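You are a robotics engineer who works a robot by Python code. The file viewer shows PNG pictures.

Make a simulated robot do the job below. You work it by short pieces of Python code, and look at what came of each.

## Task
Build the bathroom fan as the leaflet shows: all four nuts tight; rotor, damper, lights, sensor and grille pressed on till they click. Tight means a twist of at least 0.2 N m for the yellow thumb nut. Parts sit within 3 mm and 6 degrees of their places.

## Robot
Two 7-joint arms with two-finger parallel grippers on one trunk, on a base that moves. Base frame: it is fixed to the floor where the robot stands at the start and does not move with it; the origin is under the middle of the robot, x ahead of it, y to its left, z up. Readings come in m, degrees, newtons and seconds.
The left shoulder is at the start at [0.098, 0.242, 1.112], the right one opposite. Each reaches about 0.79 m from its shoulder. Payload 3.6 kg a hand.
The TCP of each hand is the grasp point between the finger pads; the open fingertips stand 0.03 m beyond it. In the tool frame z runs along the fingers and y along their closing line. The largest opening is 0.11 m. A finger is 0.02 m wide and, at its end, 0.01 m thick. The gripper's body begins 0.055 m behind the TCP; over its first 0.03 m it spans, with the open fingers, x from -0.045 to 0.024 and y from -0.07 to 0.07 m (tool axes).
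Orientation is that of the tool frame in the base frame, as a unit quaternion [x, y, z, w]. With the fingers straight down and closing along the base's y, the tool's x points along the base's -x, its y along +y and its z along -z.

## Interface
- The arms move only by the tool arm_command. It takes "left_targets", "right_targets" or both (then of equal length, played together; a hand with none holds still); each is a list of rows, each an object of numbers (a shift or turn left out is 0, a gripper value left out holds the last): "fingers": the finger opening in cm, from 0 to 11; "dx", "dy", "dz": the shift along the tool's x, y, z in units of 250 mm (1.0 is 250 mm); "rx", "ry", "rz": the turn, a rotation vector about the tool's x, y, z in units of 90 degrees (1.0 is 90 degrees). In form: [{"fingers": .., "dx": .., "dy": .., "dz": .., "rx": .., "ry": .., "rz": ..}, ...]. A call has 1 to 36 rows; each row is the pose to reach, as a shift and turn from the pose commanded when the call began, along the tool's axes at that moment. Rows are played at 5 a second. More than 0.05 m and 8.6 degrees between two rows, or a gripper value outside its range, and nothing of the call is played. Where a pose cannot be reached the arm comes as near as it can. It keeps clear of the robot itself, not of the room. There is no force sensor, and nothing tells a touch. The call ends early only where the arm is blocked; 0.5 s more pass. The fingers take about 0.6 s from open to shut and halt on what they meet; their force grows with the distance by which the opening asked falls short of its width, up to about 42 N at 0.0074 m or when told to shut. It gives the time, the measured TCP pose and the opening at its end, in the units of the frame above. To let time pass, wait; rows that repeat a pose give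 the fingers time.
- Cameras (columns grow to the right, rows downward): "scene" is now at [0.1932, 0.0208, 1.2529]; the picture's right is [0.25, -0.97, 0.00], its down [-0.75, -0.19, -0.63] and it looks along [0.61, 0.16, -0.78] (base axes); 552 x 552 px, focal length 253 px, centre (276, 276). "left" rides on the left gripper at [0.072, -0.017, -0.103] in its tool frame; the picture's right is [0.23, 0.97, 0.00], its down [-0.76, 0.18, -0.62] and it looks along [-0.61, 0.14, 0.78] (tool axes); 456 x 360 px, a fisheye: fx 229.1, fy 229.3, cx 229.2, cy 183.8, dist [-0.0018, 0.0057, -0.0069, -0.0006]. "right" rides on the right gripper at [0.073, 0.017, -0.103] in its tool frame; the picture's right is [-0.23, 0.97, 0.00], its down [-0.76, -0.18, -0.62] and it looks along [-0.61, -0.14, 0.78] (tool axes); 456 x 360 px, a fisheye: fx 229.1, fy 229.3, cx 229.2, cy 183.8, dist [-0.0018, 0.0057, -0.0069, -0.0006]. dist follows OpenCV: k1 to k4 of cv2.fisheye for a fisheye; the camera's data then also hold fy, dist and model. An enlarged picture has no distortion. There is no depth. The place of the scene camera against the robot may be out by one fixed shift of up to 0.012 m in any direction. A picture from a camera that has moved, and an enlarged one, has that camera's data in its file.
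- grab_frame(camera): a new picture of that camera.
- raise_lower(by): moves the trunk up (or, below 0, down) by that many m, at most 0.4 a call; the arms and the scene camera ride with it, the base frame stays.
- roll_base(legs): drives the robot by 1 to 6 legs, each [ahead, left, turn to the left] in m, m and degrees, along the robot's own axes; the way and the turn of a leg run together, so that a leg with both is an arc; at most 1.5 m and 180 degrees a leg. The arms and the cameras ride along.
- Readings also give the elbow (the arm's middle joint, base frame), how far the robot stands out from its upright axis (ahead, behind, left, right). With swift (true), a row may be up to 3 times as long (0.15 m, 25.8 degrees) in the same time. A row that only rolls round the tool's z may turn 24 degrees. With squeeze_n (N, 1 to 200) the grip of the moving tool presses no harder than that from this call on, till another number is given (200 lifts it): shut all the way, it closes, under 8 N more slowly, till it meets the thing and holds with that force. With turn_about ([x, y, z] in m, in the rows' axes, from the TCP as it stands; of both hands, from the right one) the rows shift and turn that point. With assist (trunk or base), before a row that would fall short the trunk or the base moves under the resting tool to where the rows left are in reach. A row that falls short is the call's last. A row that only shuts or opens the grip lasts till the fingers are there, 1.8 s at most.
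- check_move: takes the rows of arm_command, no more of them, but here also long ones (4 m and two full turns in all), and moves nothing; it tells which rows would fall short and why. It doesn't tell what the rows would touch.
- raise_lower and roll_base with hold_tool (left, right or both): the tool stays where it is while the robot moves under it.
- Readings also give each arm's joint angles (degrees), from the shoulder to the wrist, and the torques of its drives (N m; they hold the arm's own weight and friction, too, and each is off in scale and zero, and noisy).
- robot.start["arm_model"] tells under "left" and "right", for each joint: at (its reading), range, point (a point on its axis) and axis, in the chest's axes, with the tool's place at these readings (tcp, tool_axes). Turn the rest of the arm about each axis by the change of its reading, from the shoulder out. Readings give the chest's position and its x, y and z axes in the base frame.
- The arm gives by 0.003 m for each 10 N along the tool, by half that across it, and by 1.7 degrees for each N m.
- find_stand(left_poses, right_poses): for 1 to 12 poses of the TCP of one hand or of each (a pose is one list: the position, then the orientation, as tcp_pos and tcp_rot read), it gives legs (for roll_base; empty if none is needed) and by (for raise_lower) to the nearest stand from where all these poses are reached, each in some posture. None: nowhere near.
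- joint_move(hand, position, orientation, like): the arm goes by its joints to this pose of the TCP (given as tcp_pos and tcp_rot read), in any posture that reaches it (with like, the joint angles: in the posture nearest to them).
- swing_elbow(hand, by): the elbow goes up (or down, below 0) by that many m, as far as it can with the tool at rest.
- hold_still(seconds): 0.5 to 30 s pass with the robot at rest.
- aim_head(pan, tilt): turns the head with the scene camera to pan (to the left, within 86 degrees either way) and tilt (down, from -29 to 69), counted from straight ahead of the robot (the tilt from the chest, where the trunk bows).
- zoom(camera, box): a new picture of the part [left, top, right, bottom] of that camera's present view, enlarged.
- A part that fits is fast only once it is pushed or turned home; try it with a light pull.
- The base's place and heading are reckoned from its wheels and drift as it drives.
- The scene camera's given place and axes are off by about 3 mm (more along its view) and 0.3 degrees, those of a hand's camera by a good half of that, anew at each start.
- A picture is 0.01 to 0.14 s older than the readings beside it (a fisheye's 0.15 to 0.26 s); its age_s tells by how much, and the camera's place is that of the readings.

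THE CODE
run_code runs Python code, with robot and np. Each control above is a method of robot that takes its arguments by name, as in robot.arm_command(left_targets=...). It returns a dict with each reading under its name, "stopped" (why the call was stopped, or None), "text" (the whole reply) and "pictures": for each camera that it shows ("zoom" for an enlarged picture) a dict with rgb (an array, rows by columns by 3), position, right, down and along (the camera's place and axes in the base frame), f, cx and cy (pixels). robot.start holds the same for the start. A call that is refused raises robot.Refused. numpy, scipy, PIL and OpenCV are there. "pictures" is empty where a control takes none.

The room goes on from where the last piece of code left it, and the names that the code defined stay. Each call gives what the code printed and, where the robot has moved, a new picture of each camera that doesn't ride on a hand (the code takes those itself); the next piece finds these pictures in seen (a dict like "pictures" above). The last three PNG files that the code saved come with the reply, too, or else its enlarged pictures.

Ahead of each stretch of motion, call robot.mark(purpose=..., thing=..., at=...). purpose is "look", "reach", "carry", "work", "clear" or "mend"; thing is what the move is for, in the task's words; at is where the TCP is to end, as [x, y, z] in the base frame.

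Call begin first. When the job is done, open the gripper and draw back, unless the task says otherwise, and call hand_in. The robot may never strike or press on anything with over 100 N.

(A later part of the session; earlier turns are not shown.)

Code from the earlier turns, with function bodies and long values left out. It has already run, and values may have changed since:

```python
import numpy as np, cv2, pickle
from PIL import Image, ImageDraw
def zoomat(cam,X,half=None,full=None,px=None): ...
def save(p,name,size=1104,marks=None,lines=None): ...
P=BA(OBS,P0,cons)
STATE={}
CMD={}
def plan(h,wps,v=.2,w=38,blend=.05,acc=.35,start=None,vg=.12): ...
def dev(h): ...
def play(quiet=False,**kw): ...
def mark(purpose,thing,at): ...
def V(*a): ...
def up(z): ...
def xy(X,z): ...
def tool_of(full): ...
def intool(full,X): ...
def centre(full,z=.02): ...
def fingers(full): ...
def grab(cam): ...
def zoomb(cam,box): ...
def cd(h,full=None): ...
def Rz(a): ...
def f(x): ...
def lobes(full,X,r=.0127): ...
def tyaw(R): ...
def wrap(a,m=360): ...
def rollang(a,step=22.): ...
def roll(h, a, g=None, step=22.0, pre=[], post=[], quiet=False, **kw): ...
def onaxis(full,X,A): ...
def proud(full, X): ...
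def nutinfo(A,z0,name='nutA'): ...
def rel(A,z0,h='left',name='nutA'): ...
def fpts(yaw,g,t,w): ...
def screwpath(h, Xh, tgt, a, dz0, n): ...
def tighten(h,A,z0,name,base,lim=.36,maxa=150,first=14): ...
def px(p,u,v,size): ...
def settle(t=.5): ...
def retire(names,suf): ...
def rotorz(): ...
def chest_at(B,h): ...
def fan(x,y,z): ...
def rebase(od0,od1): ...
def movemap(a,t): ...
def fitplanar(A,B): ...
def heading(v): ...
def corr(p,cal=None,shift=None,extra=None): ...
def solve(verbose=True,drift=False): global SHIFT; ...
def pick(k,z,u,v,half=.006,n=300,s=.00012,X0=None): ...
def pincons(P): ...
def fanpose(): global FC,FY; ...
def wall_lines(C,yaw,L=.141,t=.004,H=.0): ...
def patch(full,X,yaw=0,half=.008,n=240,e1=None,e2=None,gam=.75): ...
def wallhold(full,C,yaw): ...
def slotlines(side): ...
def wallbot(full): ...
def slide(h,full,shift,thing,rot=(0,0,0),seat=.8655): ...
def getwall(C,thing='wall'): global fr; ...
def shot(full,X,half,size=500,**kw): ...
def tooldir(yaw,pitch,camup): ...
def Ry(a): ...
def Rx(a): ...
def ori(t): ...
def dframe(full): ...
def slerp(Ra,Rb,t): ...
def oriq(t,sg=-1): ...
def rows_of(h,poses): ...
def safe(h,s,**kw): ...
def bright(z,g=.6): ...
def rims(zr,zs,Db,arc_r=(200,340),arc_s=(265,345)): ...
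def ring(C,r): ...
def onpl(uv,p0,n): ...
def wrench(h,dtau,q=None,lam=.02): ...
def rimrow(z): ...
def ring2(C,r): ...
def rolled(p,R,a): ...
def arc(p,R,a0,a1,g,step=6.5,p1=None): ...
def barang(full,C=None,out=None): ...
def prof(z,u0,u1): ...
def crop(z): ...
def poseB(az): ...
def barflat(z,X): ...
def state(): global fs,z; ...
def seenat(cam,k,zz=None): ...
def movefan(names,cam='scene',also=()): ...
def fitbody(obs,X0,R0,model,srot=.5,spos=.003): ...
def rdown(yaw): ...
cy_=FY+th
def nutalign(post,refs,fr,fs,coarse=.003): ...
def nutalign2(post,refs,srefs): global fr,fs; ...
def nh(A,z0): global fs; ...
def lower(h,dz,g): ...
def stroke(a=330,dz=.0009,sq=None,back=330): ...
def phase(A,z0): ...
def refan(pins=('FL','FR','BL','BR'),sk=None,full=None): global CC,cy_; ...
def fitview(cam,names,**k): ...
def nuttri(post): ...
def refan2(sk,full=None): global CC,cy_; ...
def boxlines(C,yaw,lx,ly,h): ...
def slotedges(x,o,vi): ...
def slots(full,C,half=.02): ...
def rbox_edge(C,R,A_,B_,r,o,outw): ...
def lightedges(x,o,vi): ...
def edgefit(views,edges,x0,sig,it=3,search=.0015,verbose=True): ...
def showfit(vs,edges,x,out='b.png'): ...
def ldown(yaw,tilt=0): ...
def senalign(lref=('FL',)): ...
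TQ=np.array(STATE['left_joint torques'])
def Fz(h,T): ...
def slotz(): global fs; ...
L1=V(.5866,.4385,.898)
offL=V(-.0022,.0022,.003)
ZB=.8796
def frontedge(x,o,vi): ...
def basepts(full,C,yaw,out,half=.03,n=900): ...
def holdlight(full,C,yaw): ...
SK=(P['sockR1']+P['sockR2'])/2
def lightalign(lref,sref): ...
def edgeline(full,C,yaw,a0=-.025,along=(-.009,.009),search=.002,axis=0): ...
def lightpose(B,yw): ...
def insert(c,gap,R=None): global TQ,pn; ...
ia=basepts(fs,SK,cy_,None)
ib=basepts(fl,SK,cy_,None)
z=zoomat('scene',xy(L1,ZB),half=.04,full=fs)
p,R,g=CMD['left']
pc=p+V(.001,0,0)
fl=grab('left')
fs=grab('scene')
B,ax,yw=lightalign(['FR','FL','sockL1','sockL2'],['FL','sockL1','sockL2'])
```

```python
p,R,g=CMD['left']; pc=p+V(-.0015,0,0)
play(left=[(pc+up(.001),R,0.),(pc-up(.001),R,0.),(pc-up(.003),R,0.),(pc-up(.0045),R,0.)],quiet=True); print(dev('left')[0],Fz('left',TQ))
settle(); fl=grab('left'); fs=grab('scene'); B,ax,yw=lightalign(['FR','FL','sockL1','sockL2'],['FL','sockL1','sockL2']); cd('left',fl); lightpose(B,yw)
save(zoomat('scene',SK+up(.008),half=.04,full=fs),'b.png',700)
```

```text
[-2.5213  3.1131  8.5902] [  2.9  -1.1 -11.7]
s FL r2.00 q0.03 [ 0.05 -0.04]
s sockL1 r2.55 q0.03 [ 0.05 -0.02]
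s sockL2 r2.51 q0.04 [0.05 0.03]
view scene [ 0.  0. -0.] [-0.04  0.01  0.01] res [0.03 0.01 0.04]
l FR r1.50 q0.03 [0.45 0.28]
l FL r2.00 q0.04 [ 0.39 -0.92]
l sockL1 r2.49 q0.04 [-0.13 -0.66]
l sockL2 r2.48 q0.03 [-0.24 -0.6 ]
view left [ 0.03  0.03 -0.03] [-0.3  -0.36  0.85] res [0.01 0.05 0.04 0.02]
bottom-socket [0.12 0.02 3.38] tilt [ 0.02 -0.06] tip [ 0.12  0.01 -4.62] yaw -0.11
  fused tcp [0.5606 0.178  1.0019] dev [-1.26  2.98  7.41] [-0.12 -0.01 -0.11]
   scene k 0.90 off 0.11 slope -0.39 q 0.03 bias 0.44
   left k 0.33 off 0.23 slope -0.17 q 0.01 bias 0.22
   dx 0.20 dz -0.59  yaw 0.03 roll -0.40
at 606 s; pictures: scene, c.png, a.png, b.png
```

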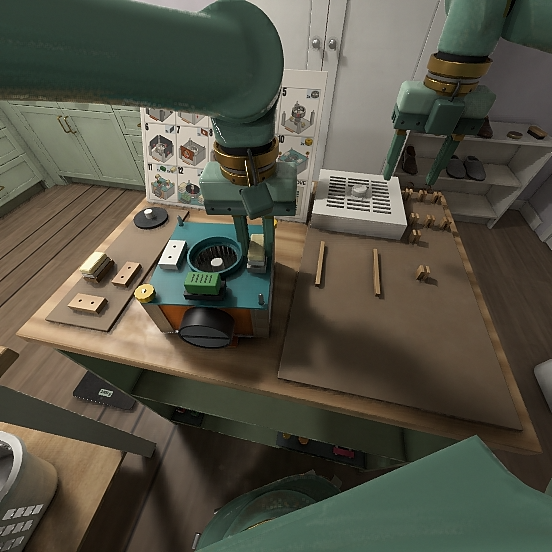

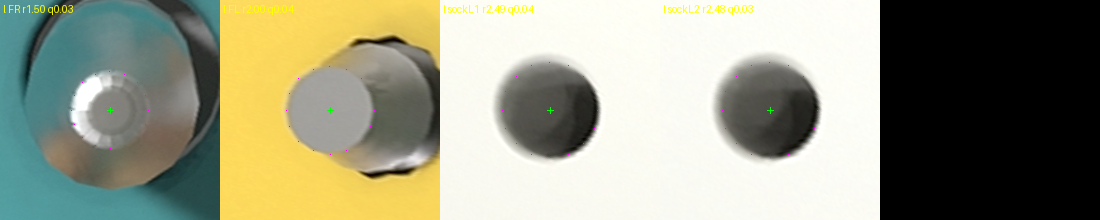

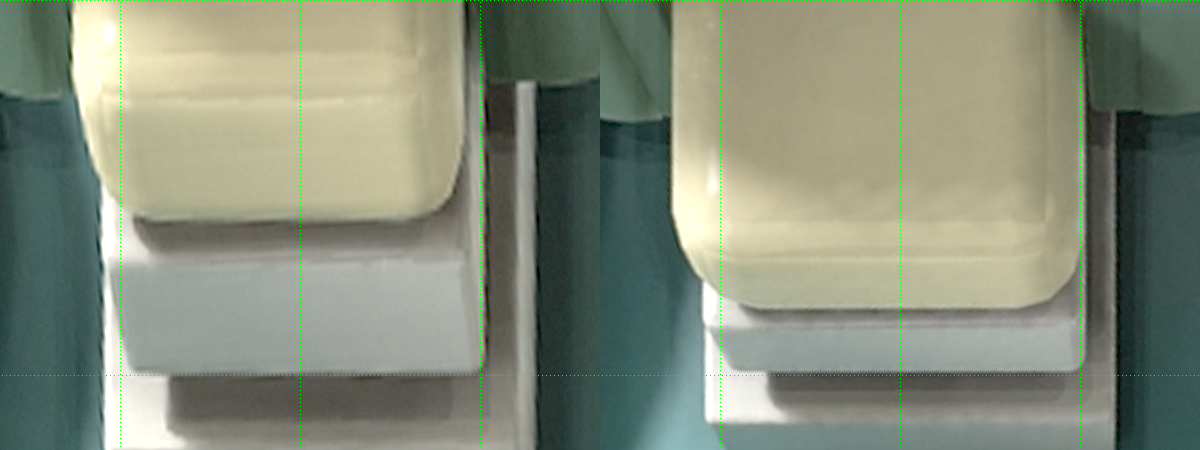

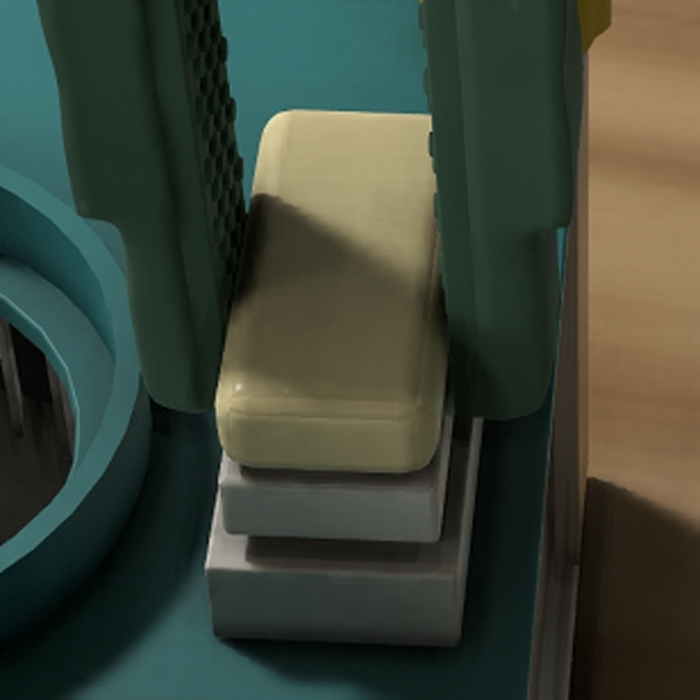

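```python
fs=grab('scene'); fl=grab('left')
print(type(fs), fs.keys() if hasattr(fs,'keys') else None)
print(dev('left'), Fz('left',TQ), STATE['left_tcp_pos'] if 'left_tcp_pos' in STATE else STATE.keys())
B,ax,yw=lightalign(['FR','FL','sockL1','sockL2'],['FL','sockL1','sockL2'])
```

```text
<class 'dict'> dict_keys(['position', 'right', 'down', 'along', 'f', 'cx', 'cy', 'age_s', 'rgb', 'cam', 'view'])
(array([-0.8213,  3.9131,  5.7902]), array([-0.1546, -0.0027, -0.0467])) [ 1.8 -1.4 -8.9] [0.561, 0.1789, 1.0003]
s FL r2.00 q0.04 [ 0.01 -0.04]
s sockL1 r2.56 q0.04 [ 0.01 -0.01]
s sockL2 r2.51 q0.04 [0.01 0.02]
view scene [ 0.  0. -0.] [-0.03  0.02  0.  ] res [0.03 0.01 0.03]
l FR r1.51 q0.02 [0.01 0.02]
l FL r2.00 q0.03 [ 0.05 -0.01]
l sockL1 r2.49 q0.03 [-0.05 -0.01]
l sockL2 r2.48 q0.03 [-0.01  0.02]
view left [ 0.03  0.02 -0.03] [-0.32 -0.37  0.86] res [0.01 0.05 0.05 0.02]
bottom-socket [0.12 0.01 3.4 ] tilt [ 0.03 -0.07] tip [ 0.13  0.   -4.6 ] yaw -0.11
at 606 s; pictures: c.png, a.png
```

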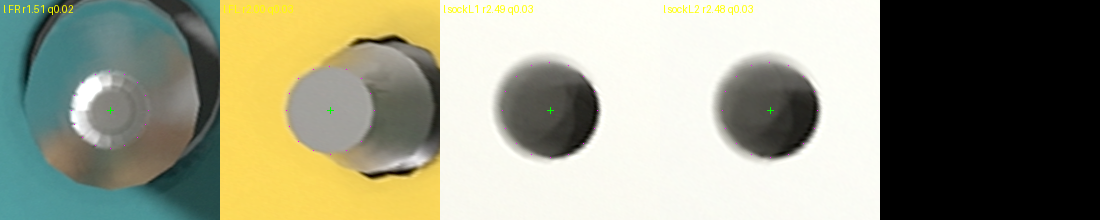

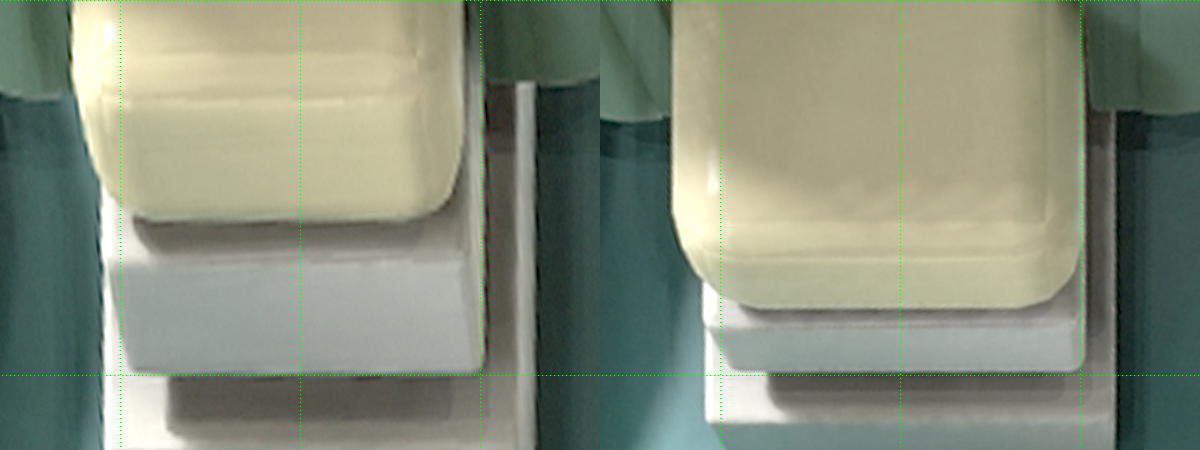

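```python
p,R,g=CMD['left']
mark('work','lights',V(0.5606,0.178,0.9985))
play(left=[(p-up(a),R,0.) for a in (.002,.0045,.007)],quiet=True)
print(dev('left'),Fz('left',TQ),STATE['left_tcp_pos'])
settle(); print(dev('left'),Fz('left',TQ),STATE['left_tcp_pos'])
fs=grab('scene'); fl=grab('left')
B,ax,yw=lightalign(['FR','FL','sockL1','sockL2'],['FL','sockL1','sockL2'])
```

```text
(array([-1.0213,  2.5131, 11.5902]), array([-0.1549, -0.1173, -0.0454])) [ -2.3  -0.4 -18. ] [0.5608, 0.1775, 0.9991]
(array([-1.0213,  2.5131, 11.5902]), array([-0.1549, -0.1173, -0.0454])) [ -1.1  -1.  -17.7] [0.5608, 0.1775, 0.9991]
s FL r2.00 q0.03 [ 0.04 -0.07]
s sockL1 r2.55 q0.04 [ 0.03 -0.06]
s sockL2 r2.51 q0.04 [0.03 0.  ]
view scene [ 0.  0. -0.] [-0.04  0.02  0.02] res [0.03 0.02 0.04]
l FR r1.50 q0.02 [-0.01 -0.32]
l FL r2.00 q0.04 [-0.29 -0.96]
l sockL1 r2.49 q0.04 [-0.53 -0.6 ]
l sockL2 r2.48 q0.03 [-0.52 -0.48]
view left [ 0.04  0.04 -0.11] [0.14 0.19 0.34] res [0.02 0.06 0.04 0.05]
bottom-socket [0.12 0.05 0.9 ] tilt [ 0.11 -0.09] tip [ 0.14  0.04 -7.1 ] yaw -0.06
at 607 s; pictures: scene, c.png, a.png
```

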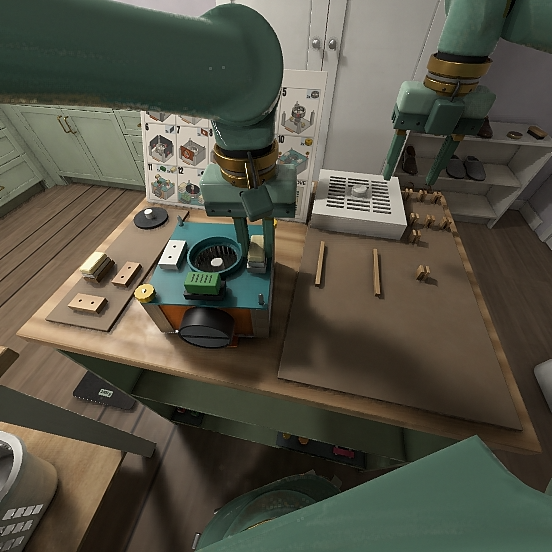

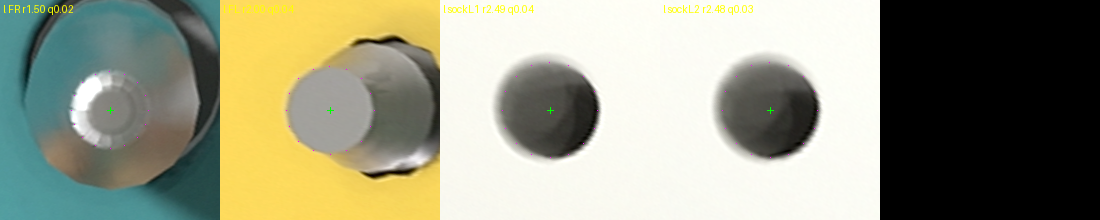

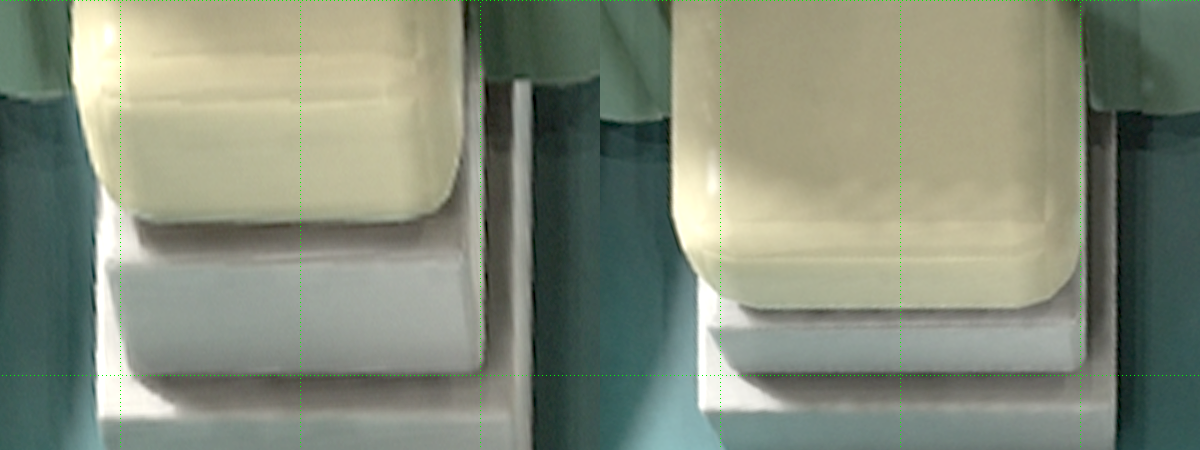

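```python
p,R,g=CMD['left']
mark('work','lights',V(0.5606,0.178,0.9985))
play(left=[(p-up(a),R,0.) for a in (.002,.0045)],quiet=True)
print(dev('left'),Fz('left',TQ),STATE['left_tcp_pos'])
settle(); print(dev('left'),Fz('left',TQ),STATE['left_tcp_pos'])
fs=grab('scene'); fl=grab('left')
B,ax,yw=lightalign(['FR','FL','sockL1','sockL2'],['FL','sockL1','sockL2'])
```

```text
(array([-1.0213,  2.6131, 15.9902]), array([-0.1552, -0.2319, -0.044 ])) [  1.1  -3.8 -30.6] [0.5608, 0.1776, 0.999]
(array([-1.0213,  2.6131, 15.9902]), array([-0.1552, -0.2319, -0.044 ])) [ -0.7  -2.  -29.2] [0.5608, 0.1776, 0.999]
s FL r2.00 q0.03 [ 0.06 -0.08]
s sockL1 r2.55 q0.04 [ 0.06 -0.07]
s sockL2 r2.51 q0.04 [ 0.05 -0.01]
view scene [0. 0. 0.] [-0.04  0.03  0.01] res [0.03 0.02 0.04]
l FR r1.51 q0.02 [-0.01 -0.28]
l FL r2.00 q0.03 [-0.22 -0.9 ]
l sockL1 r2.49 q0.03 [-0.49 -0.6 ]
l sockL2 r2.47 q0.03 [-0.49 -0.51]
view left [ 0.04  0.03 -0.09] [0.11 0.16 0.35] res [0.02 0.06 0.05 0.04]
bottom-socket [0.12 0.13 0.8 ] tilt [ 0.23 -0.09] tip [ 0.16  0.11 -7.2 ] yaw -0.01
at 609 s; pictures: scene, c.png, a.png
```

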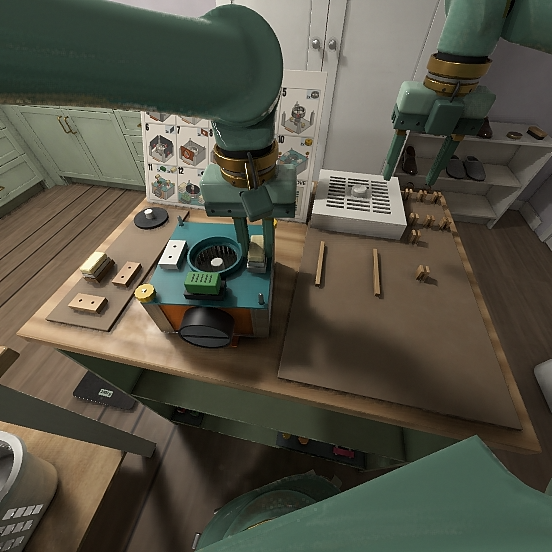

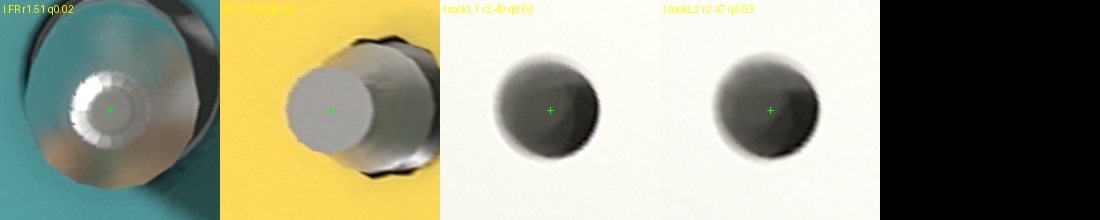

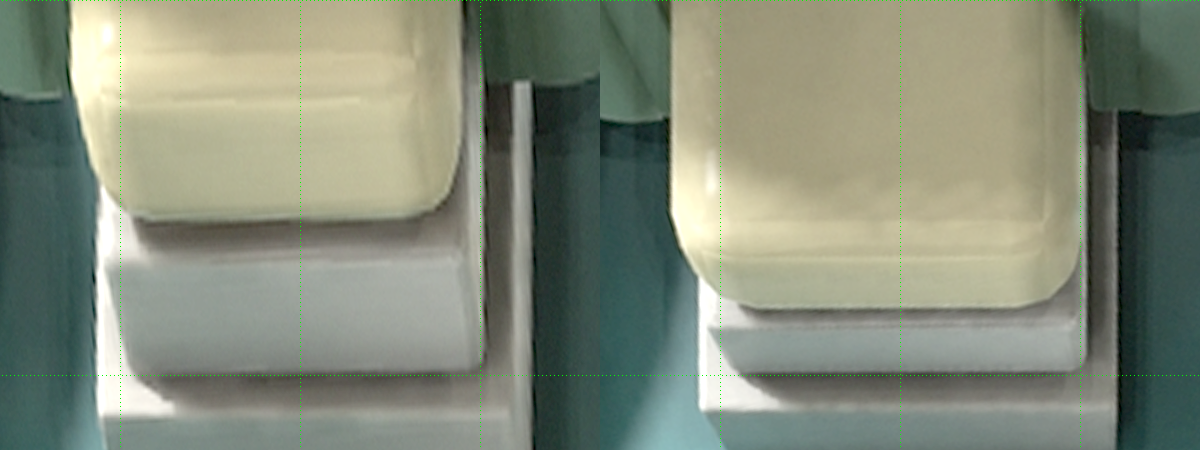

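```python
print(lightpose(B,yw))
p,R,g=CMD['left']
pn=V(p[0],p[1],0.9992-0.0033)
mark('work','lights',V(0.5607,0.178,0.9995))
play(left=[(p+(pn-p)*a,R,0.) for a in (.35,.75,1.0)]+[(pn+up(.002),R,0.)],quiet=True)
settle(); print(dev('left'),Fz('left',TQ),STATE['left_tcp_pos'])
fs=grab('scene'); fl=grab('left')
B,ax,yw=lightalign(['FR','FL','sockL1','sockL2'],['FL','sockL1','sockL2'])
```

```text
scene k 0.90 off 0.21 slope -0.64 q 0.03 bias 0.44
   left k 0.34 off 0.22 slope -0.21 q 0.01 bias 0.23
   dx 0.13 dz -0.41  yaw -0.04 roll -0.75
(np.float64(0.13413645363165178), np.float64(-0.4053169138609578), np.float64(-0.04081571987093608), np.float64(-0.7533767652886657))
(array([-0.9213,  2.6131,  1.3   ]), array([-0.1546, -0.0027, -0.0467])) [ 2.1 -1.5  8.2] [0.5609, 0.1776, 0.9992]
s FL r2.00 q0.03 [ 0.03 -0.07]
s sockL1 r2.53 q0.05 [ 0.01 -0.05]
s sockL2 r2.51 q0.04 [ 0.05 -0.01]
view scene [0. 0. 0.] [-0.03  0.03  0.01] res [0.02 0.02 0.03]
l FR r1.51 q0.02 [-0.04 -0.35]
l FL r2.00 q0.04 [-0.32 -1.04]
l sockL1 r2.49 q0.03 [-0.62 -0.69]
l sockL2 r2.48 q0.03 [-0.63 -0.58]
view left [ 0.04  0.03 -0.11] [0.16 0.2  0.39] res [0.03 0.06 0.05 0.04]
bottom-socket [0.14 0.16 1.06] tilt [ 0.01 -0.04] tip [ 0.14  0.15 -6.94] yaw -0.08
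at 610 s; pictures: scene, c.png, a.png
```

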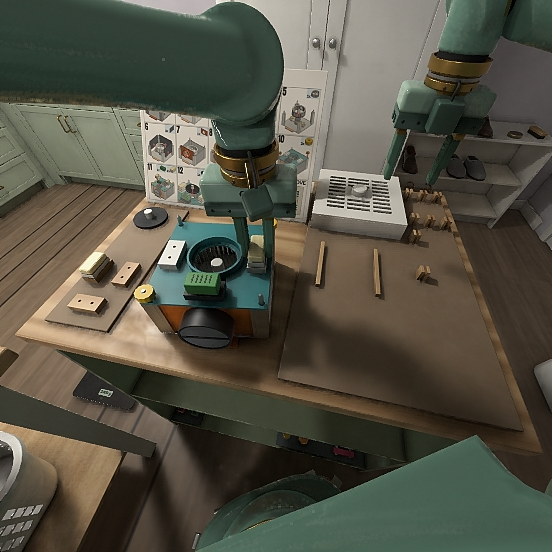

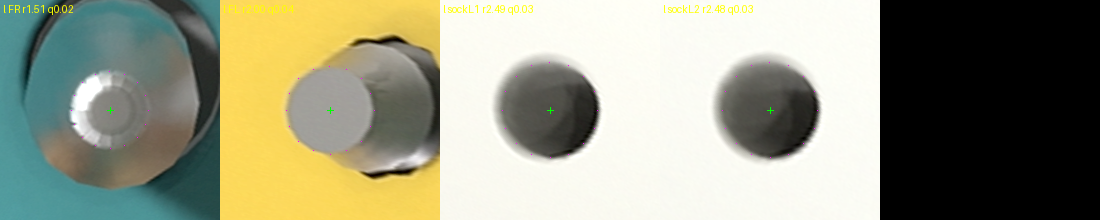

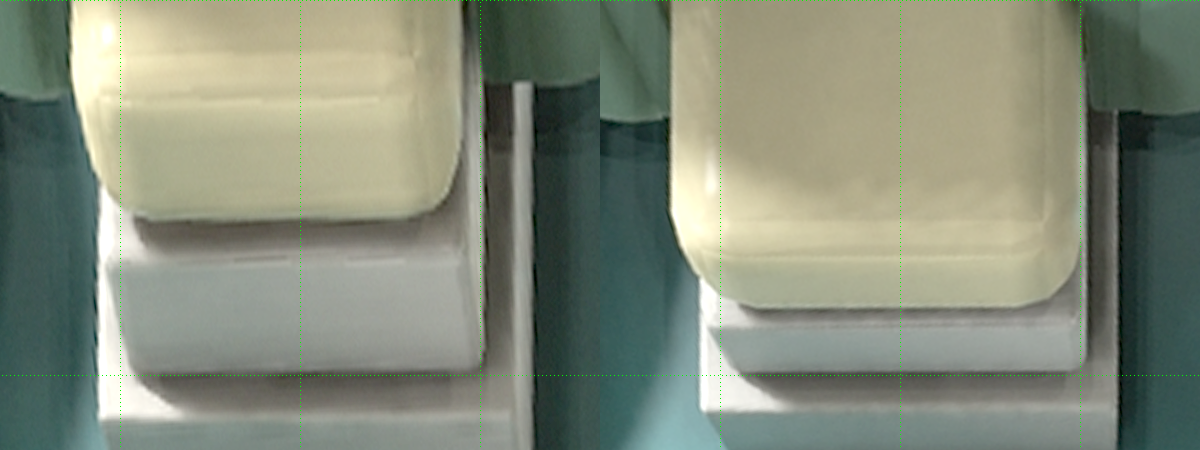

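```python
fs=grab('scene')
L2=V(0.596,0.498,ZB); y2=-8.
z=zoomat('scene',L2+up(.008),half=.045,full=fs)
save(z,'a.png',800,lines=boxlines(L2+up(.007),y2,.05,.024,.007))
z=zoomat('scene',P['knob'],half=.06,full=fs); save(z,'b.png',800,marks=[P['knob']])
z=zoomat('scene',V(.835,-.04,.91),half=.15,full=fs); save(z,'c.png',900,lines=boxlines(V(.835,-.04,.91),-9.3,.2,.2,.043))
```

```text
at 610 s; pictures: a.png, b.png, c.png
```

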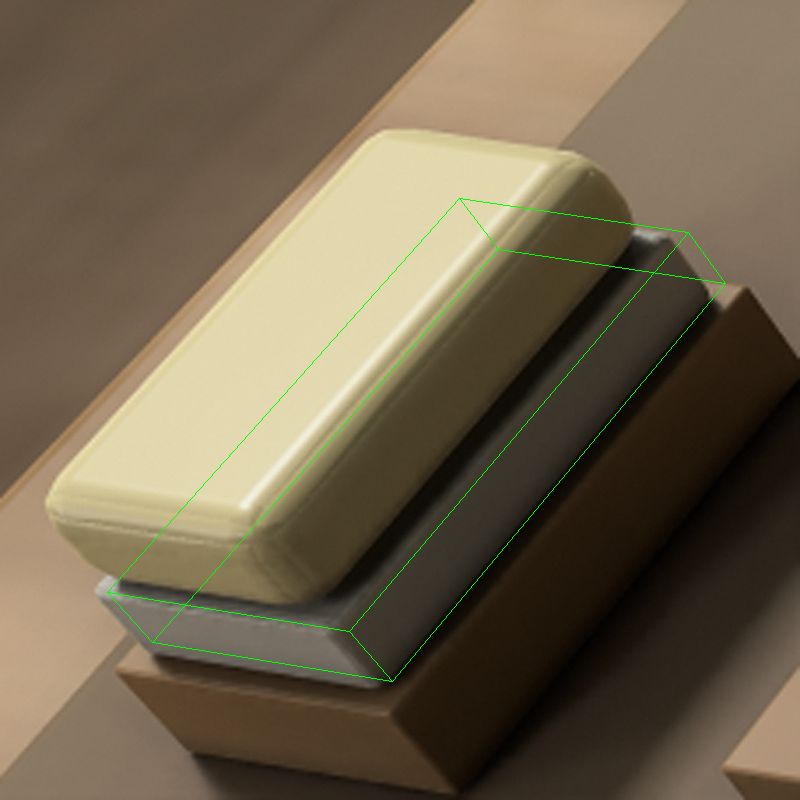

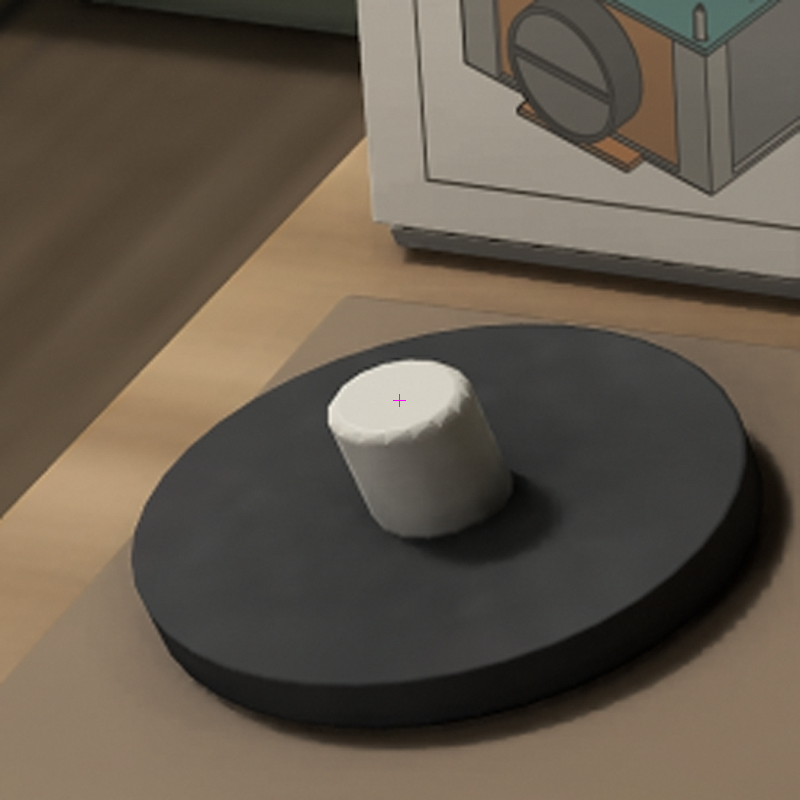

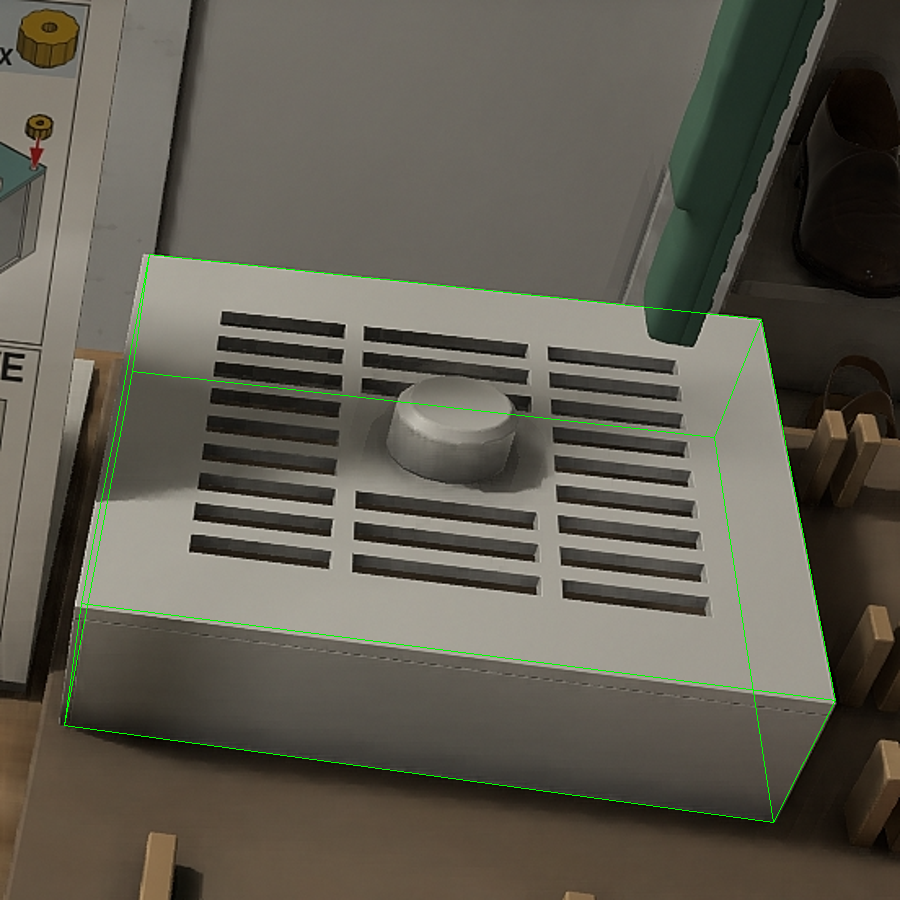

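```python
for it in range(3):
    e0=edgeline(fs,L2,y2,a0=-.025,along=(-.009,.009),search=.0012 if it else .002)
    e1=edgeline(fs,L2,y2,a0=-.012,along=(-.022,.022),search=.0012 if it else .002,axis=1)
    print(np.round(e0,2),np.round(e1,2))
    L2=L2+Rz(y2)@V((e0[0]-.45)*1e-3,(e1[0]-.45)*1e-3,0); y2=y2+e1[1]
print(L2,y2)
z=zoomat('scene',L2+up(.008),half=.045,full=fs)
save(z,'a.png',800,lines=boxlines(L2+up(.007),y2,.05,.024,.007))
print(CMD['left'][1], tyaw(CMD['left'][1]) if True else '')
```

```text
[-1.13 -0.06  0.02] [ 0.36 -0.04  0.01]
[ 0.44 -0.1   0.02] [0.43 0.04 0.01]
[ 0.45 -0.02  0.02] [ 0.44 -0.03  0.02]
[0.5944 0.4981 0.8796] -8.03280214328295
[[-1.      0.0052 -0.0021]
 [ 0.0052  0.9997 -0.0233]
 [ 0.002  -0.0233 -0.9997]] -0.2955605537267484
at 610 s; pictures: a.png
```

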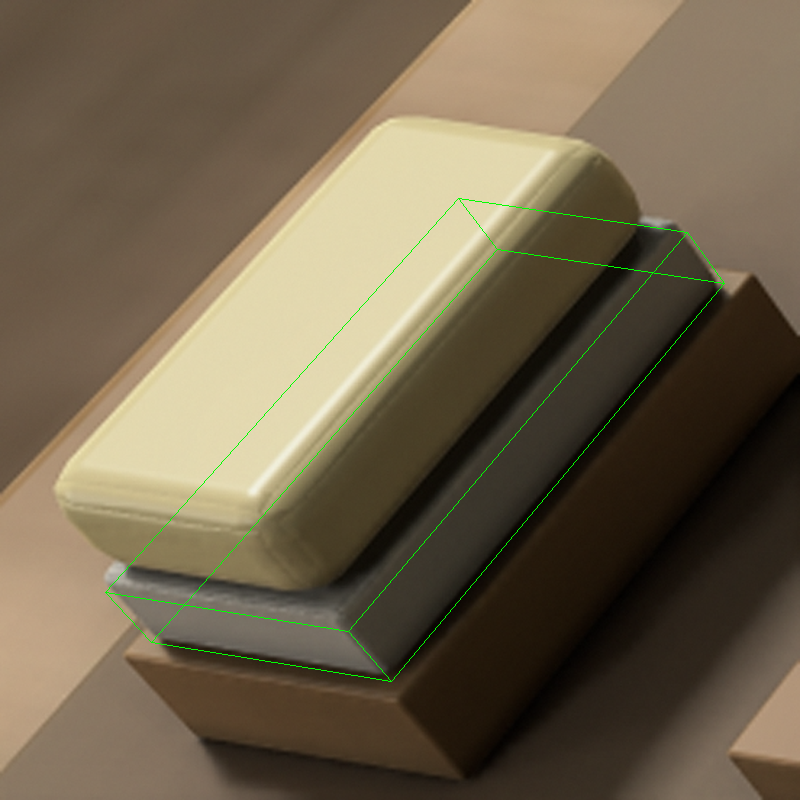

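```python
from scipy.spatial.transform import Rotation as Rot
p,R,g=CMD['left']
Rn=Rot.from_rotvec(np.radians([.3,.15,0])).as_matrix()@ldown(y2)
G2=V(L2[0],L2[1],0.9126)-offL
mark('clear','lights',p+up(.04))
play(left=[(p-up(.0015),R,.038)],quiet=True,squeeze_n=200)
p,R,g=CMD['left']
mark('reach','lights',G2+up(.021)+offL)
s=plan('left',[(p+up(.045),R,.038),(V(G2[0]-.008,G2[1]-.07,1.035),Rn,.04),(G2+up(.06),Rn,.04),(G2+up(.021),Rn,.04)],v=.2,blend=.03)
print(len(s)); safe('left',s)
play(left=s); settle(); print(dev('left'))
fs=grab('scene'); fl=grab('left')
```

```text
14
left t 614.0 tcp [0.594  0.4988 0.9326] dev mm [-2.6  2.9  2. ] deg [-0.29 -0.05  0.04] gap 0.039 
    q [113.2, 30.9, -106.2, 76.2, 131.5, -98.8, 45.4] tq [17.86, -0.32, 7.03, -2.43, -0.01, 0.23, -0.01]
Traceback (most recent call last):
  File "code231", line 11, in <module>
    play(left=s); settle(); print(dev('left'))
    ~~~~^^^^^^^^
Refused: row 1 steps farther than a row can; nothing moved
at 614 s; pictures: scene
```

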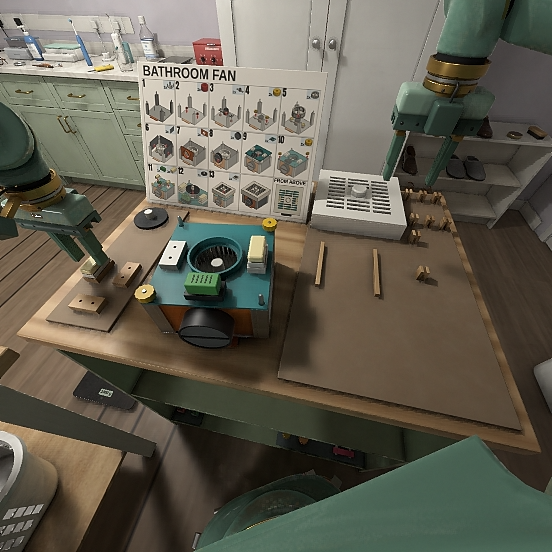

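```python
print(CMD['left'][0],CMD['left'][2]); settle(); print(dev('left'))
fs=grab('scene'); fl=grab('left')
z=zoomat('left',L2+up(.008),half=.045,full=fl)
save(z,'a.png',800,lines=boxlines(L2+up(.008),y2,.05,.024,.008))
print(np.round(edgeline(fl,L2,y2),2), np.round(edgeline(fs,L2,y2),2))
print(centre(fl) if False else '')
try: print(fingers(fl))
except Exception as e: print(e)
print(tool_of('left',fl) if False else '')
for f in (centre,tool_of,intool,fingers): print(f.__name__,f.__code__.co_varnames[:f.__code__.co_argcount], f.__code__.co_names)
```

```text
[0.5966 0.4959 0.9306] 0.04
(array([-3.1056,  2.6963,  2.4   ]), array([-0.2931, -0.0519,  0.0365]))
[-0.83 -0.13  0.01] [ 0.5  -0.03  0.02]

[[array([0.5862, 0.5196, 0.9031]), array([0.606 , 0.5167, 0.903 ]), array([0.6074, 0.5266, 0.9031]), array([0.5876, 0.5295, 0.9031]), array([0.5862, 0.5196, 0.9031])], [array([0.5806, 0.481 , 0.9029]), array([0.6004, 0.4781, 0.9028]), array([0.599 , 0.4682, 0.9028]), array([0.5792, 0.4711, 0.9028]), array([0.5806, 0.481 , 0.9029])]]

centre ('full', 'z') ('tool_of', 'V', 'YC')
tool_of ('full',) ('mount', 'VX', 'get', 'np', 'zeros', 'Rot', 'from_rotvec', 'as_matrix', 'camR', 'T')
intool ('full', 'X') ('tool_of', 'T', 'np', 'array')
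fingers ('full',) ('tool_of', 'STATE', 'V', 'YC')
at 615 s; pictures: scene, a.png
```

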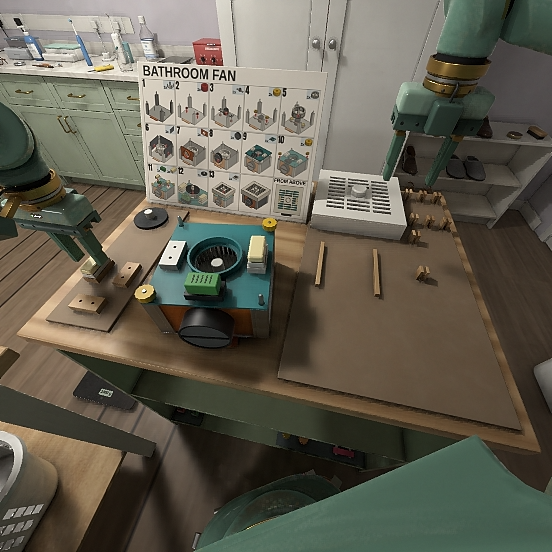

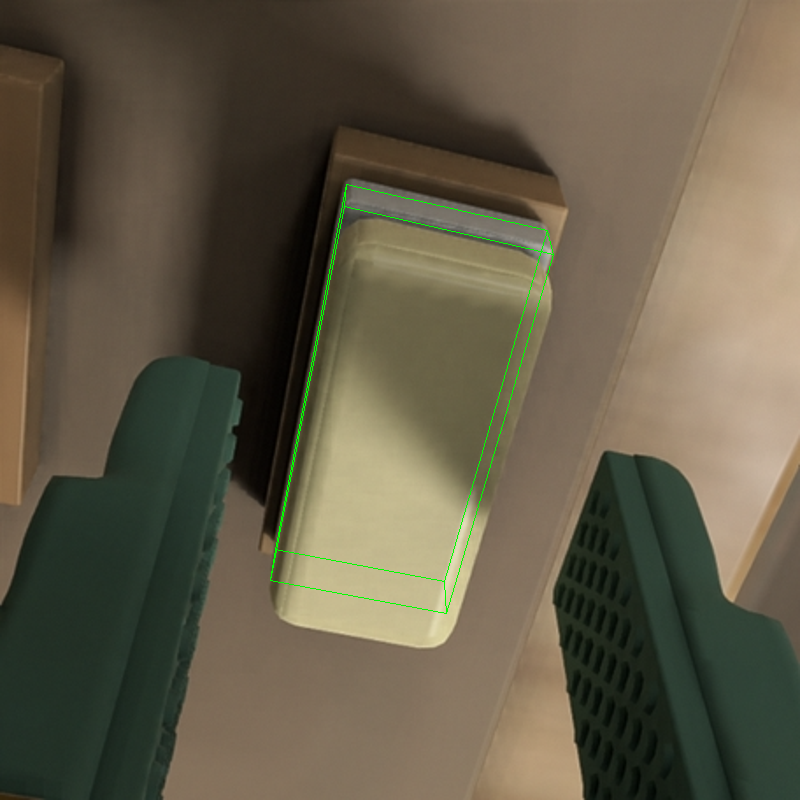

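```python
p,R,g=CMD['left']
pg=p+V(0,-.0005,-.0205)
mark('reach','lights',pg+offL)
s=plan('left',[(pg,R,.034)],v=.08); safe('left',s)
settle(); print(dev('left'))
fl=grab('left'); print(fingers(fl))
z=zoomat('left',L2+up(.008),half=.045,full=fl)
save(z,'a.png',800,lines=boxlines(L2+up(.008),y2,.05,.024,.008))
```

```text
left t 615.4 tcp [0.5935 0.4987 0.9139] dev mm [-3.1  3.3  3.8] deg [-0.41 -0.04  0.04] gap 0.0341 
    q [111.0, 30.9, -106.2, 76.5, 129.2, -96.7, 44.9] tq [17.57, 0.63, 6.97, -2.27, 0.01, 0.27, -0.08]
(array([-3.2056,  3.3963,  3.9   ]), array([-0.4074, -0.0437,  0.0367]))
[[array([0.5862, 0.5169, 0.8839]), array([0.606 , 0.514 , 0.8838]), array([0.6074, 0.5239, 0.8838]), array([0.5876, 0.5268, 0.8839]), array([0.5862, 0.5169, 0.8839])], [array([0.5813, 0.4831, 0.8838]), array([0.6011, 0.4803, 0.8837]), array([0.5997, 0.4704, 0.8837]), array([0.5799, 0.4732, 0.8837]), array([0.5813, 0.4831, 0.8838])]]
at 616 s; pictures: scene, a.png
```

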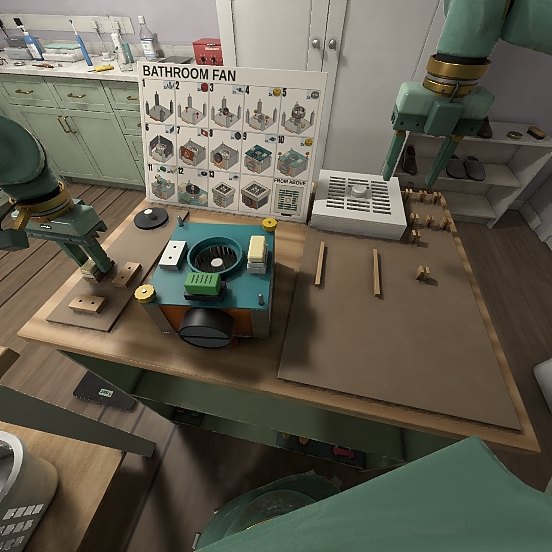

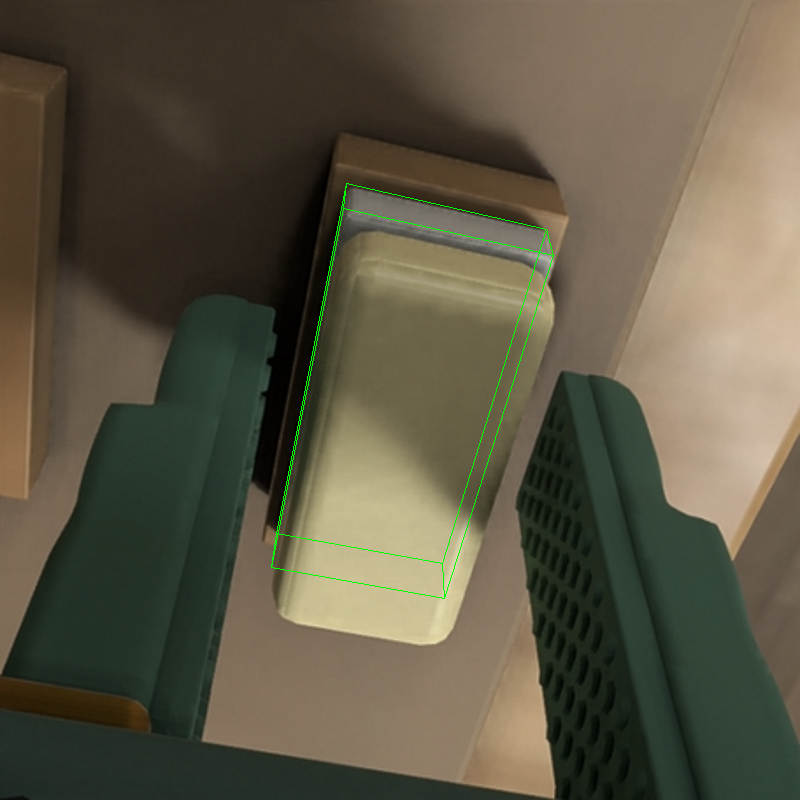

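```python
p,R,g=CMD['left']
play(left=[(p+V(0,-.0003,-.001),R,0.)],squeeze_n=200)
settle(); print(dev('left'), STATE['left_opening'] if 'left_opening' in STATE else [k for k in STATE if 'left' in k])
fs=grab('scene'); fl=grab('left')
print(np.round(edgeline(fl,L2,y2),2), np.round(edgeline(fs,L2,y2),2), np.round(edgeline(fs,L2,y2,a0=-.012,along=(-.022,-.012),axis=1),2))
print(fingers(fl))
z=zoomat('left',L2+up(.008),half=.045,full=fl)
save(z,'a.png',800,lines=boxlines(L2+up(.008),y2,.05,.024,.008))
```

```text
left t 616.5 tcp [0.5939 0.499  0.9137] dev mm [-2.7  3.9  4.6] deg [-0.41 -0.04  0.04] gap 0.0233 
    q [111.0, 30.9, -106.1, 76.3, 129.2, -96.7, 44.7] tq [17.19, 0.38, 6.8, -2.48, 0.02, 0.23, -0.08]
(array([-2.7056,  3.7963,  4.6   ]), array([-0.4074, -0.0437,  0.0367])) ['left_tcp_pos', 'left_tcp_rot', 'left_finger_gap', 'left_joint angles', 'left_joint torques', 'left_elbow', 'trunk travel left (down, up)', "left joints allow a turn about the tool's z of", 'stopped in row 2 (left hand)', 'left hand out of reach, approached as far as the arm can']
[0.65 0.77 0.01] [0.95 0.85 0.01] [ 0.86 -1.29  0.02]
[[array([0.5859, 0.5116, 0.8835]), array([0.6057, 0.5088, 0.8835]), array([0.6071, 0.5187, 0.8835]), array([0.5874, 0.5215, 0.8836]), array([0.5859, 0.5116, 0.8835])], [array([0.5826, 0.4885, 0.8835]), array([0.6024, 0.4857, 0.8834]), array([0.601 , 0.4758, 0.8834]), array([0.5812, 0.4786, 0.8835]), array([0.5826, 0.4885, 0.8835])]]
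at 617 s; pictures: scene, a.png
```

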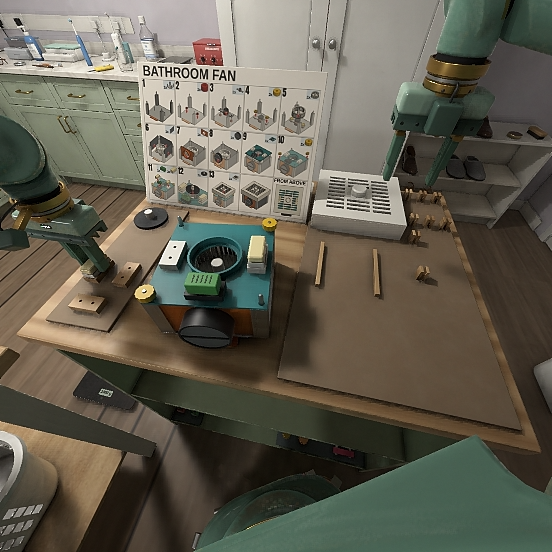

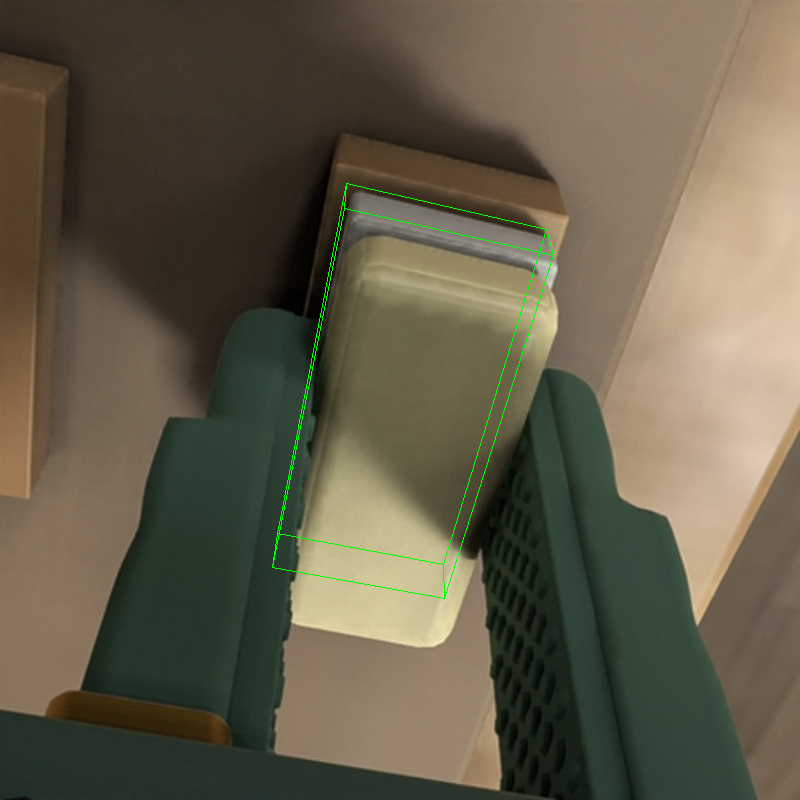

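```python
C2=L2+Rz(y2)@V(.00045,.0005,0); yy=y2-.85
holdlight(fl,C2,yy)
SKR=SK.copy(); SK=(P['sockL1']+P['sockL2'])/2; print(SK, P['sockL1'],P['sockL2'])
p,R,g=CMD['left']; pm=np.array(STATE['left_tcp_pos'])
Rt=Rz(cy_-yy)@R
rel=Rz(cy_-yy)@(C2-pm)
H=SK+up(.012)-rel-V(-.0015,.0027,.0032)
mark('carry','lights',SK+up(.012)-rel)
s=plan('left',[(p+up(.03),R,0.),(V(p[0]-.005,p[1]-.03,1.03),slerp(R,Rt,.4),0.),(V(H[0],H[1]+.02,1.038),Rt,0.),(H+up(.012),Rt,0.),(H,Rt,0.)],v=.18,blend=.03)
print(len(s)); safe('left',s); settle(); print(dev('left'))
fs=grab('scene'); fl=grab('left')
save(zoomat('left',SK,half=.09,full=fl),'a.png',800)
save(zoomat('scene',SK,half=.06,full=fs),'b.png',800)
```

```text
[0.5611 0.3131 0.9655] [0.5491 0.3132 0.9655] [0.5731 0.313  0.9655]
11
left t 619.6 tcp [0.5601 0.3146 1.0129] dev mm [-1.5  3.9  4.5] deg [-0.27 -0.23  0.09] gap 0.0233 
    q [128.7, 15.1, -108.6, 89.9, 144.6, -96.0, 77.7] tq [15.55, 2.15, 7.04, -3.7, 0.01, 0.27, -0.11]
(array([-1.5575,  3.8493,  4.9056]), array([-0.2729, -0.2257,  0.0867]))
at 620 s; pictures: scene, a.png, b.png
```

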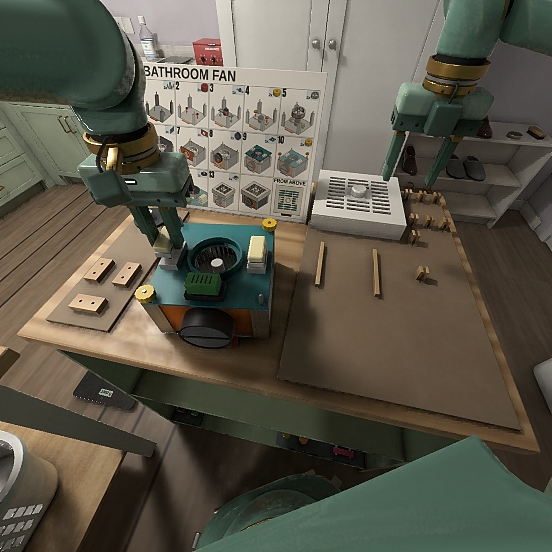

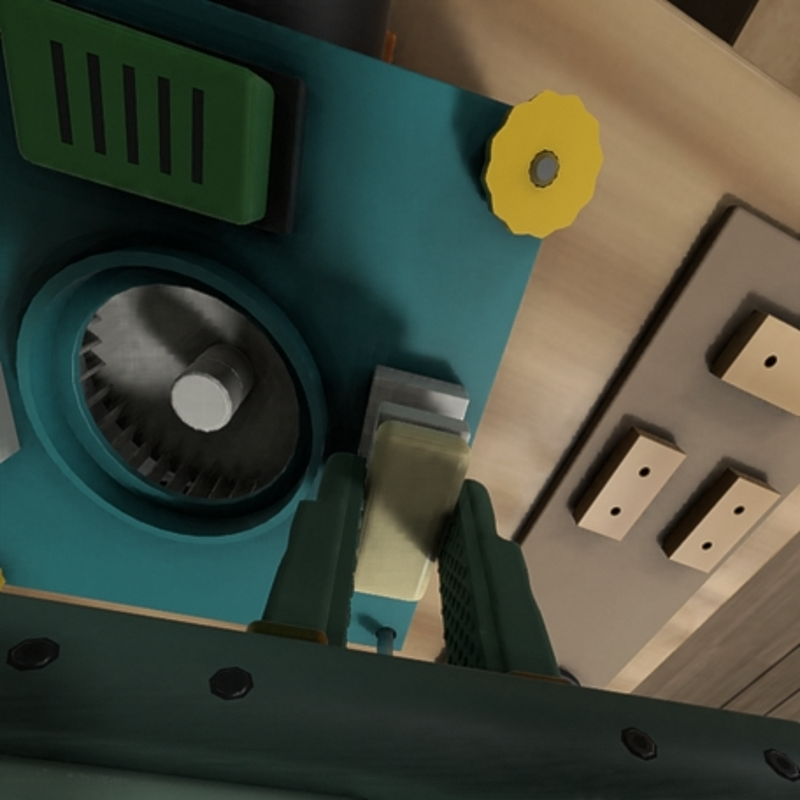

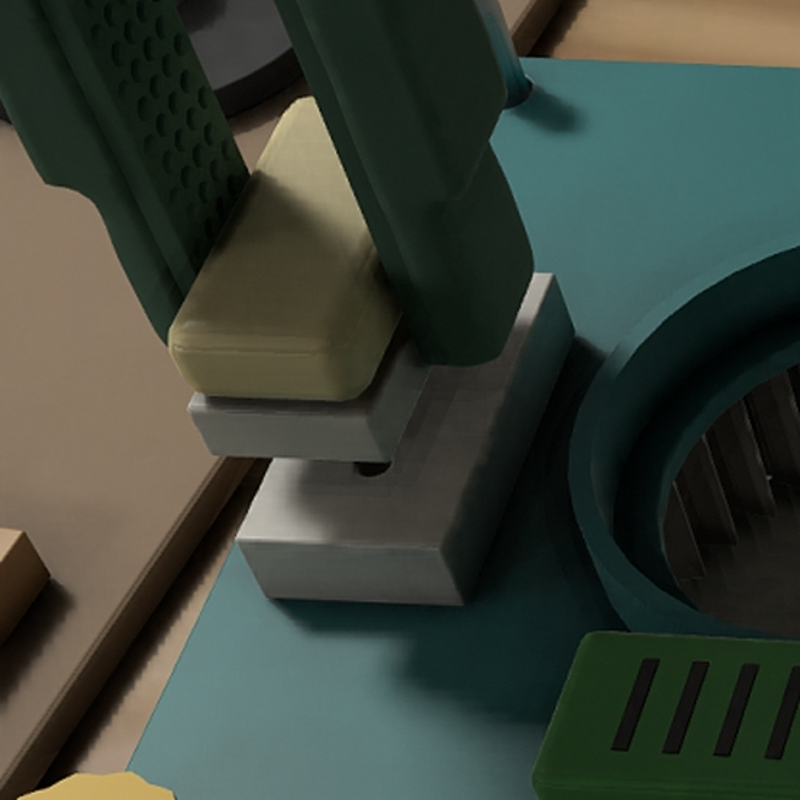

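```python
B,ax,yw=lightalign(['FL','FR','BL'],['FL','FR','BL'])
lightpose(B,yw)
for f_ in (fs,fl):
    print(f_['cam'],'socket edge',np.round(edgeline(f_,SK,cy_,a0=-.028,along=(-.011,.011)),2))
ia=basepts(fs,SK,cy_,None,half=.035); ib=basepts(fl,SK,cy_,None,half=.035)
Image.fromarray(np.hstack([ia[450:,150:750],ib[450:,150:750]])).save('b.png')
```

```text
s FL r2.00 q0.03 [ 0.04 -0.1 ]
s FR r1.67 q0.06 [-0.1  -0.07]
s BL r0.89 q0.15 [ 0.13 -0.79]
view scene [-0.   -0.01  0.06] [ 0.01 -0.02  0.05] res [0.15 0.13 0.37]
l FL r2.00 q0.03 [0.54 0.03]
l BL r1.06 q0.11 [2.4  1.63]
view left [-0.    0.18 -0.46] [-0.41  0.06 -1.11] res [0.09 0.09]
bottom-socket [-0.85 -0.01 12.53] tilt [-0.08  0.05] tip [-0.86 -0.    4.53] yaw -0.47
   scene k 0.92 off 1.83 slope 0.02 q 0.19 bias 0.45
   left k 0.34 off 0.20 slope -0.06 q 0.01 bias 0.22
   dx -0.83 dz 2.40  yaw 0.11 roll 0.14
scene socket edge [0.98 1.36 0.2 ]
left socket edge [0.47 0.68 0.02]
at 620 s; pictures: c.png, a.png, b.png
```

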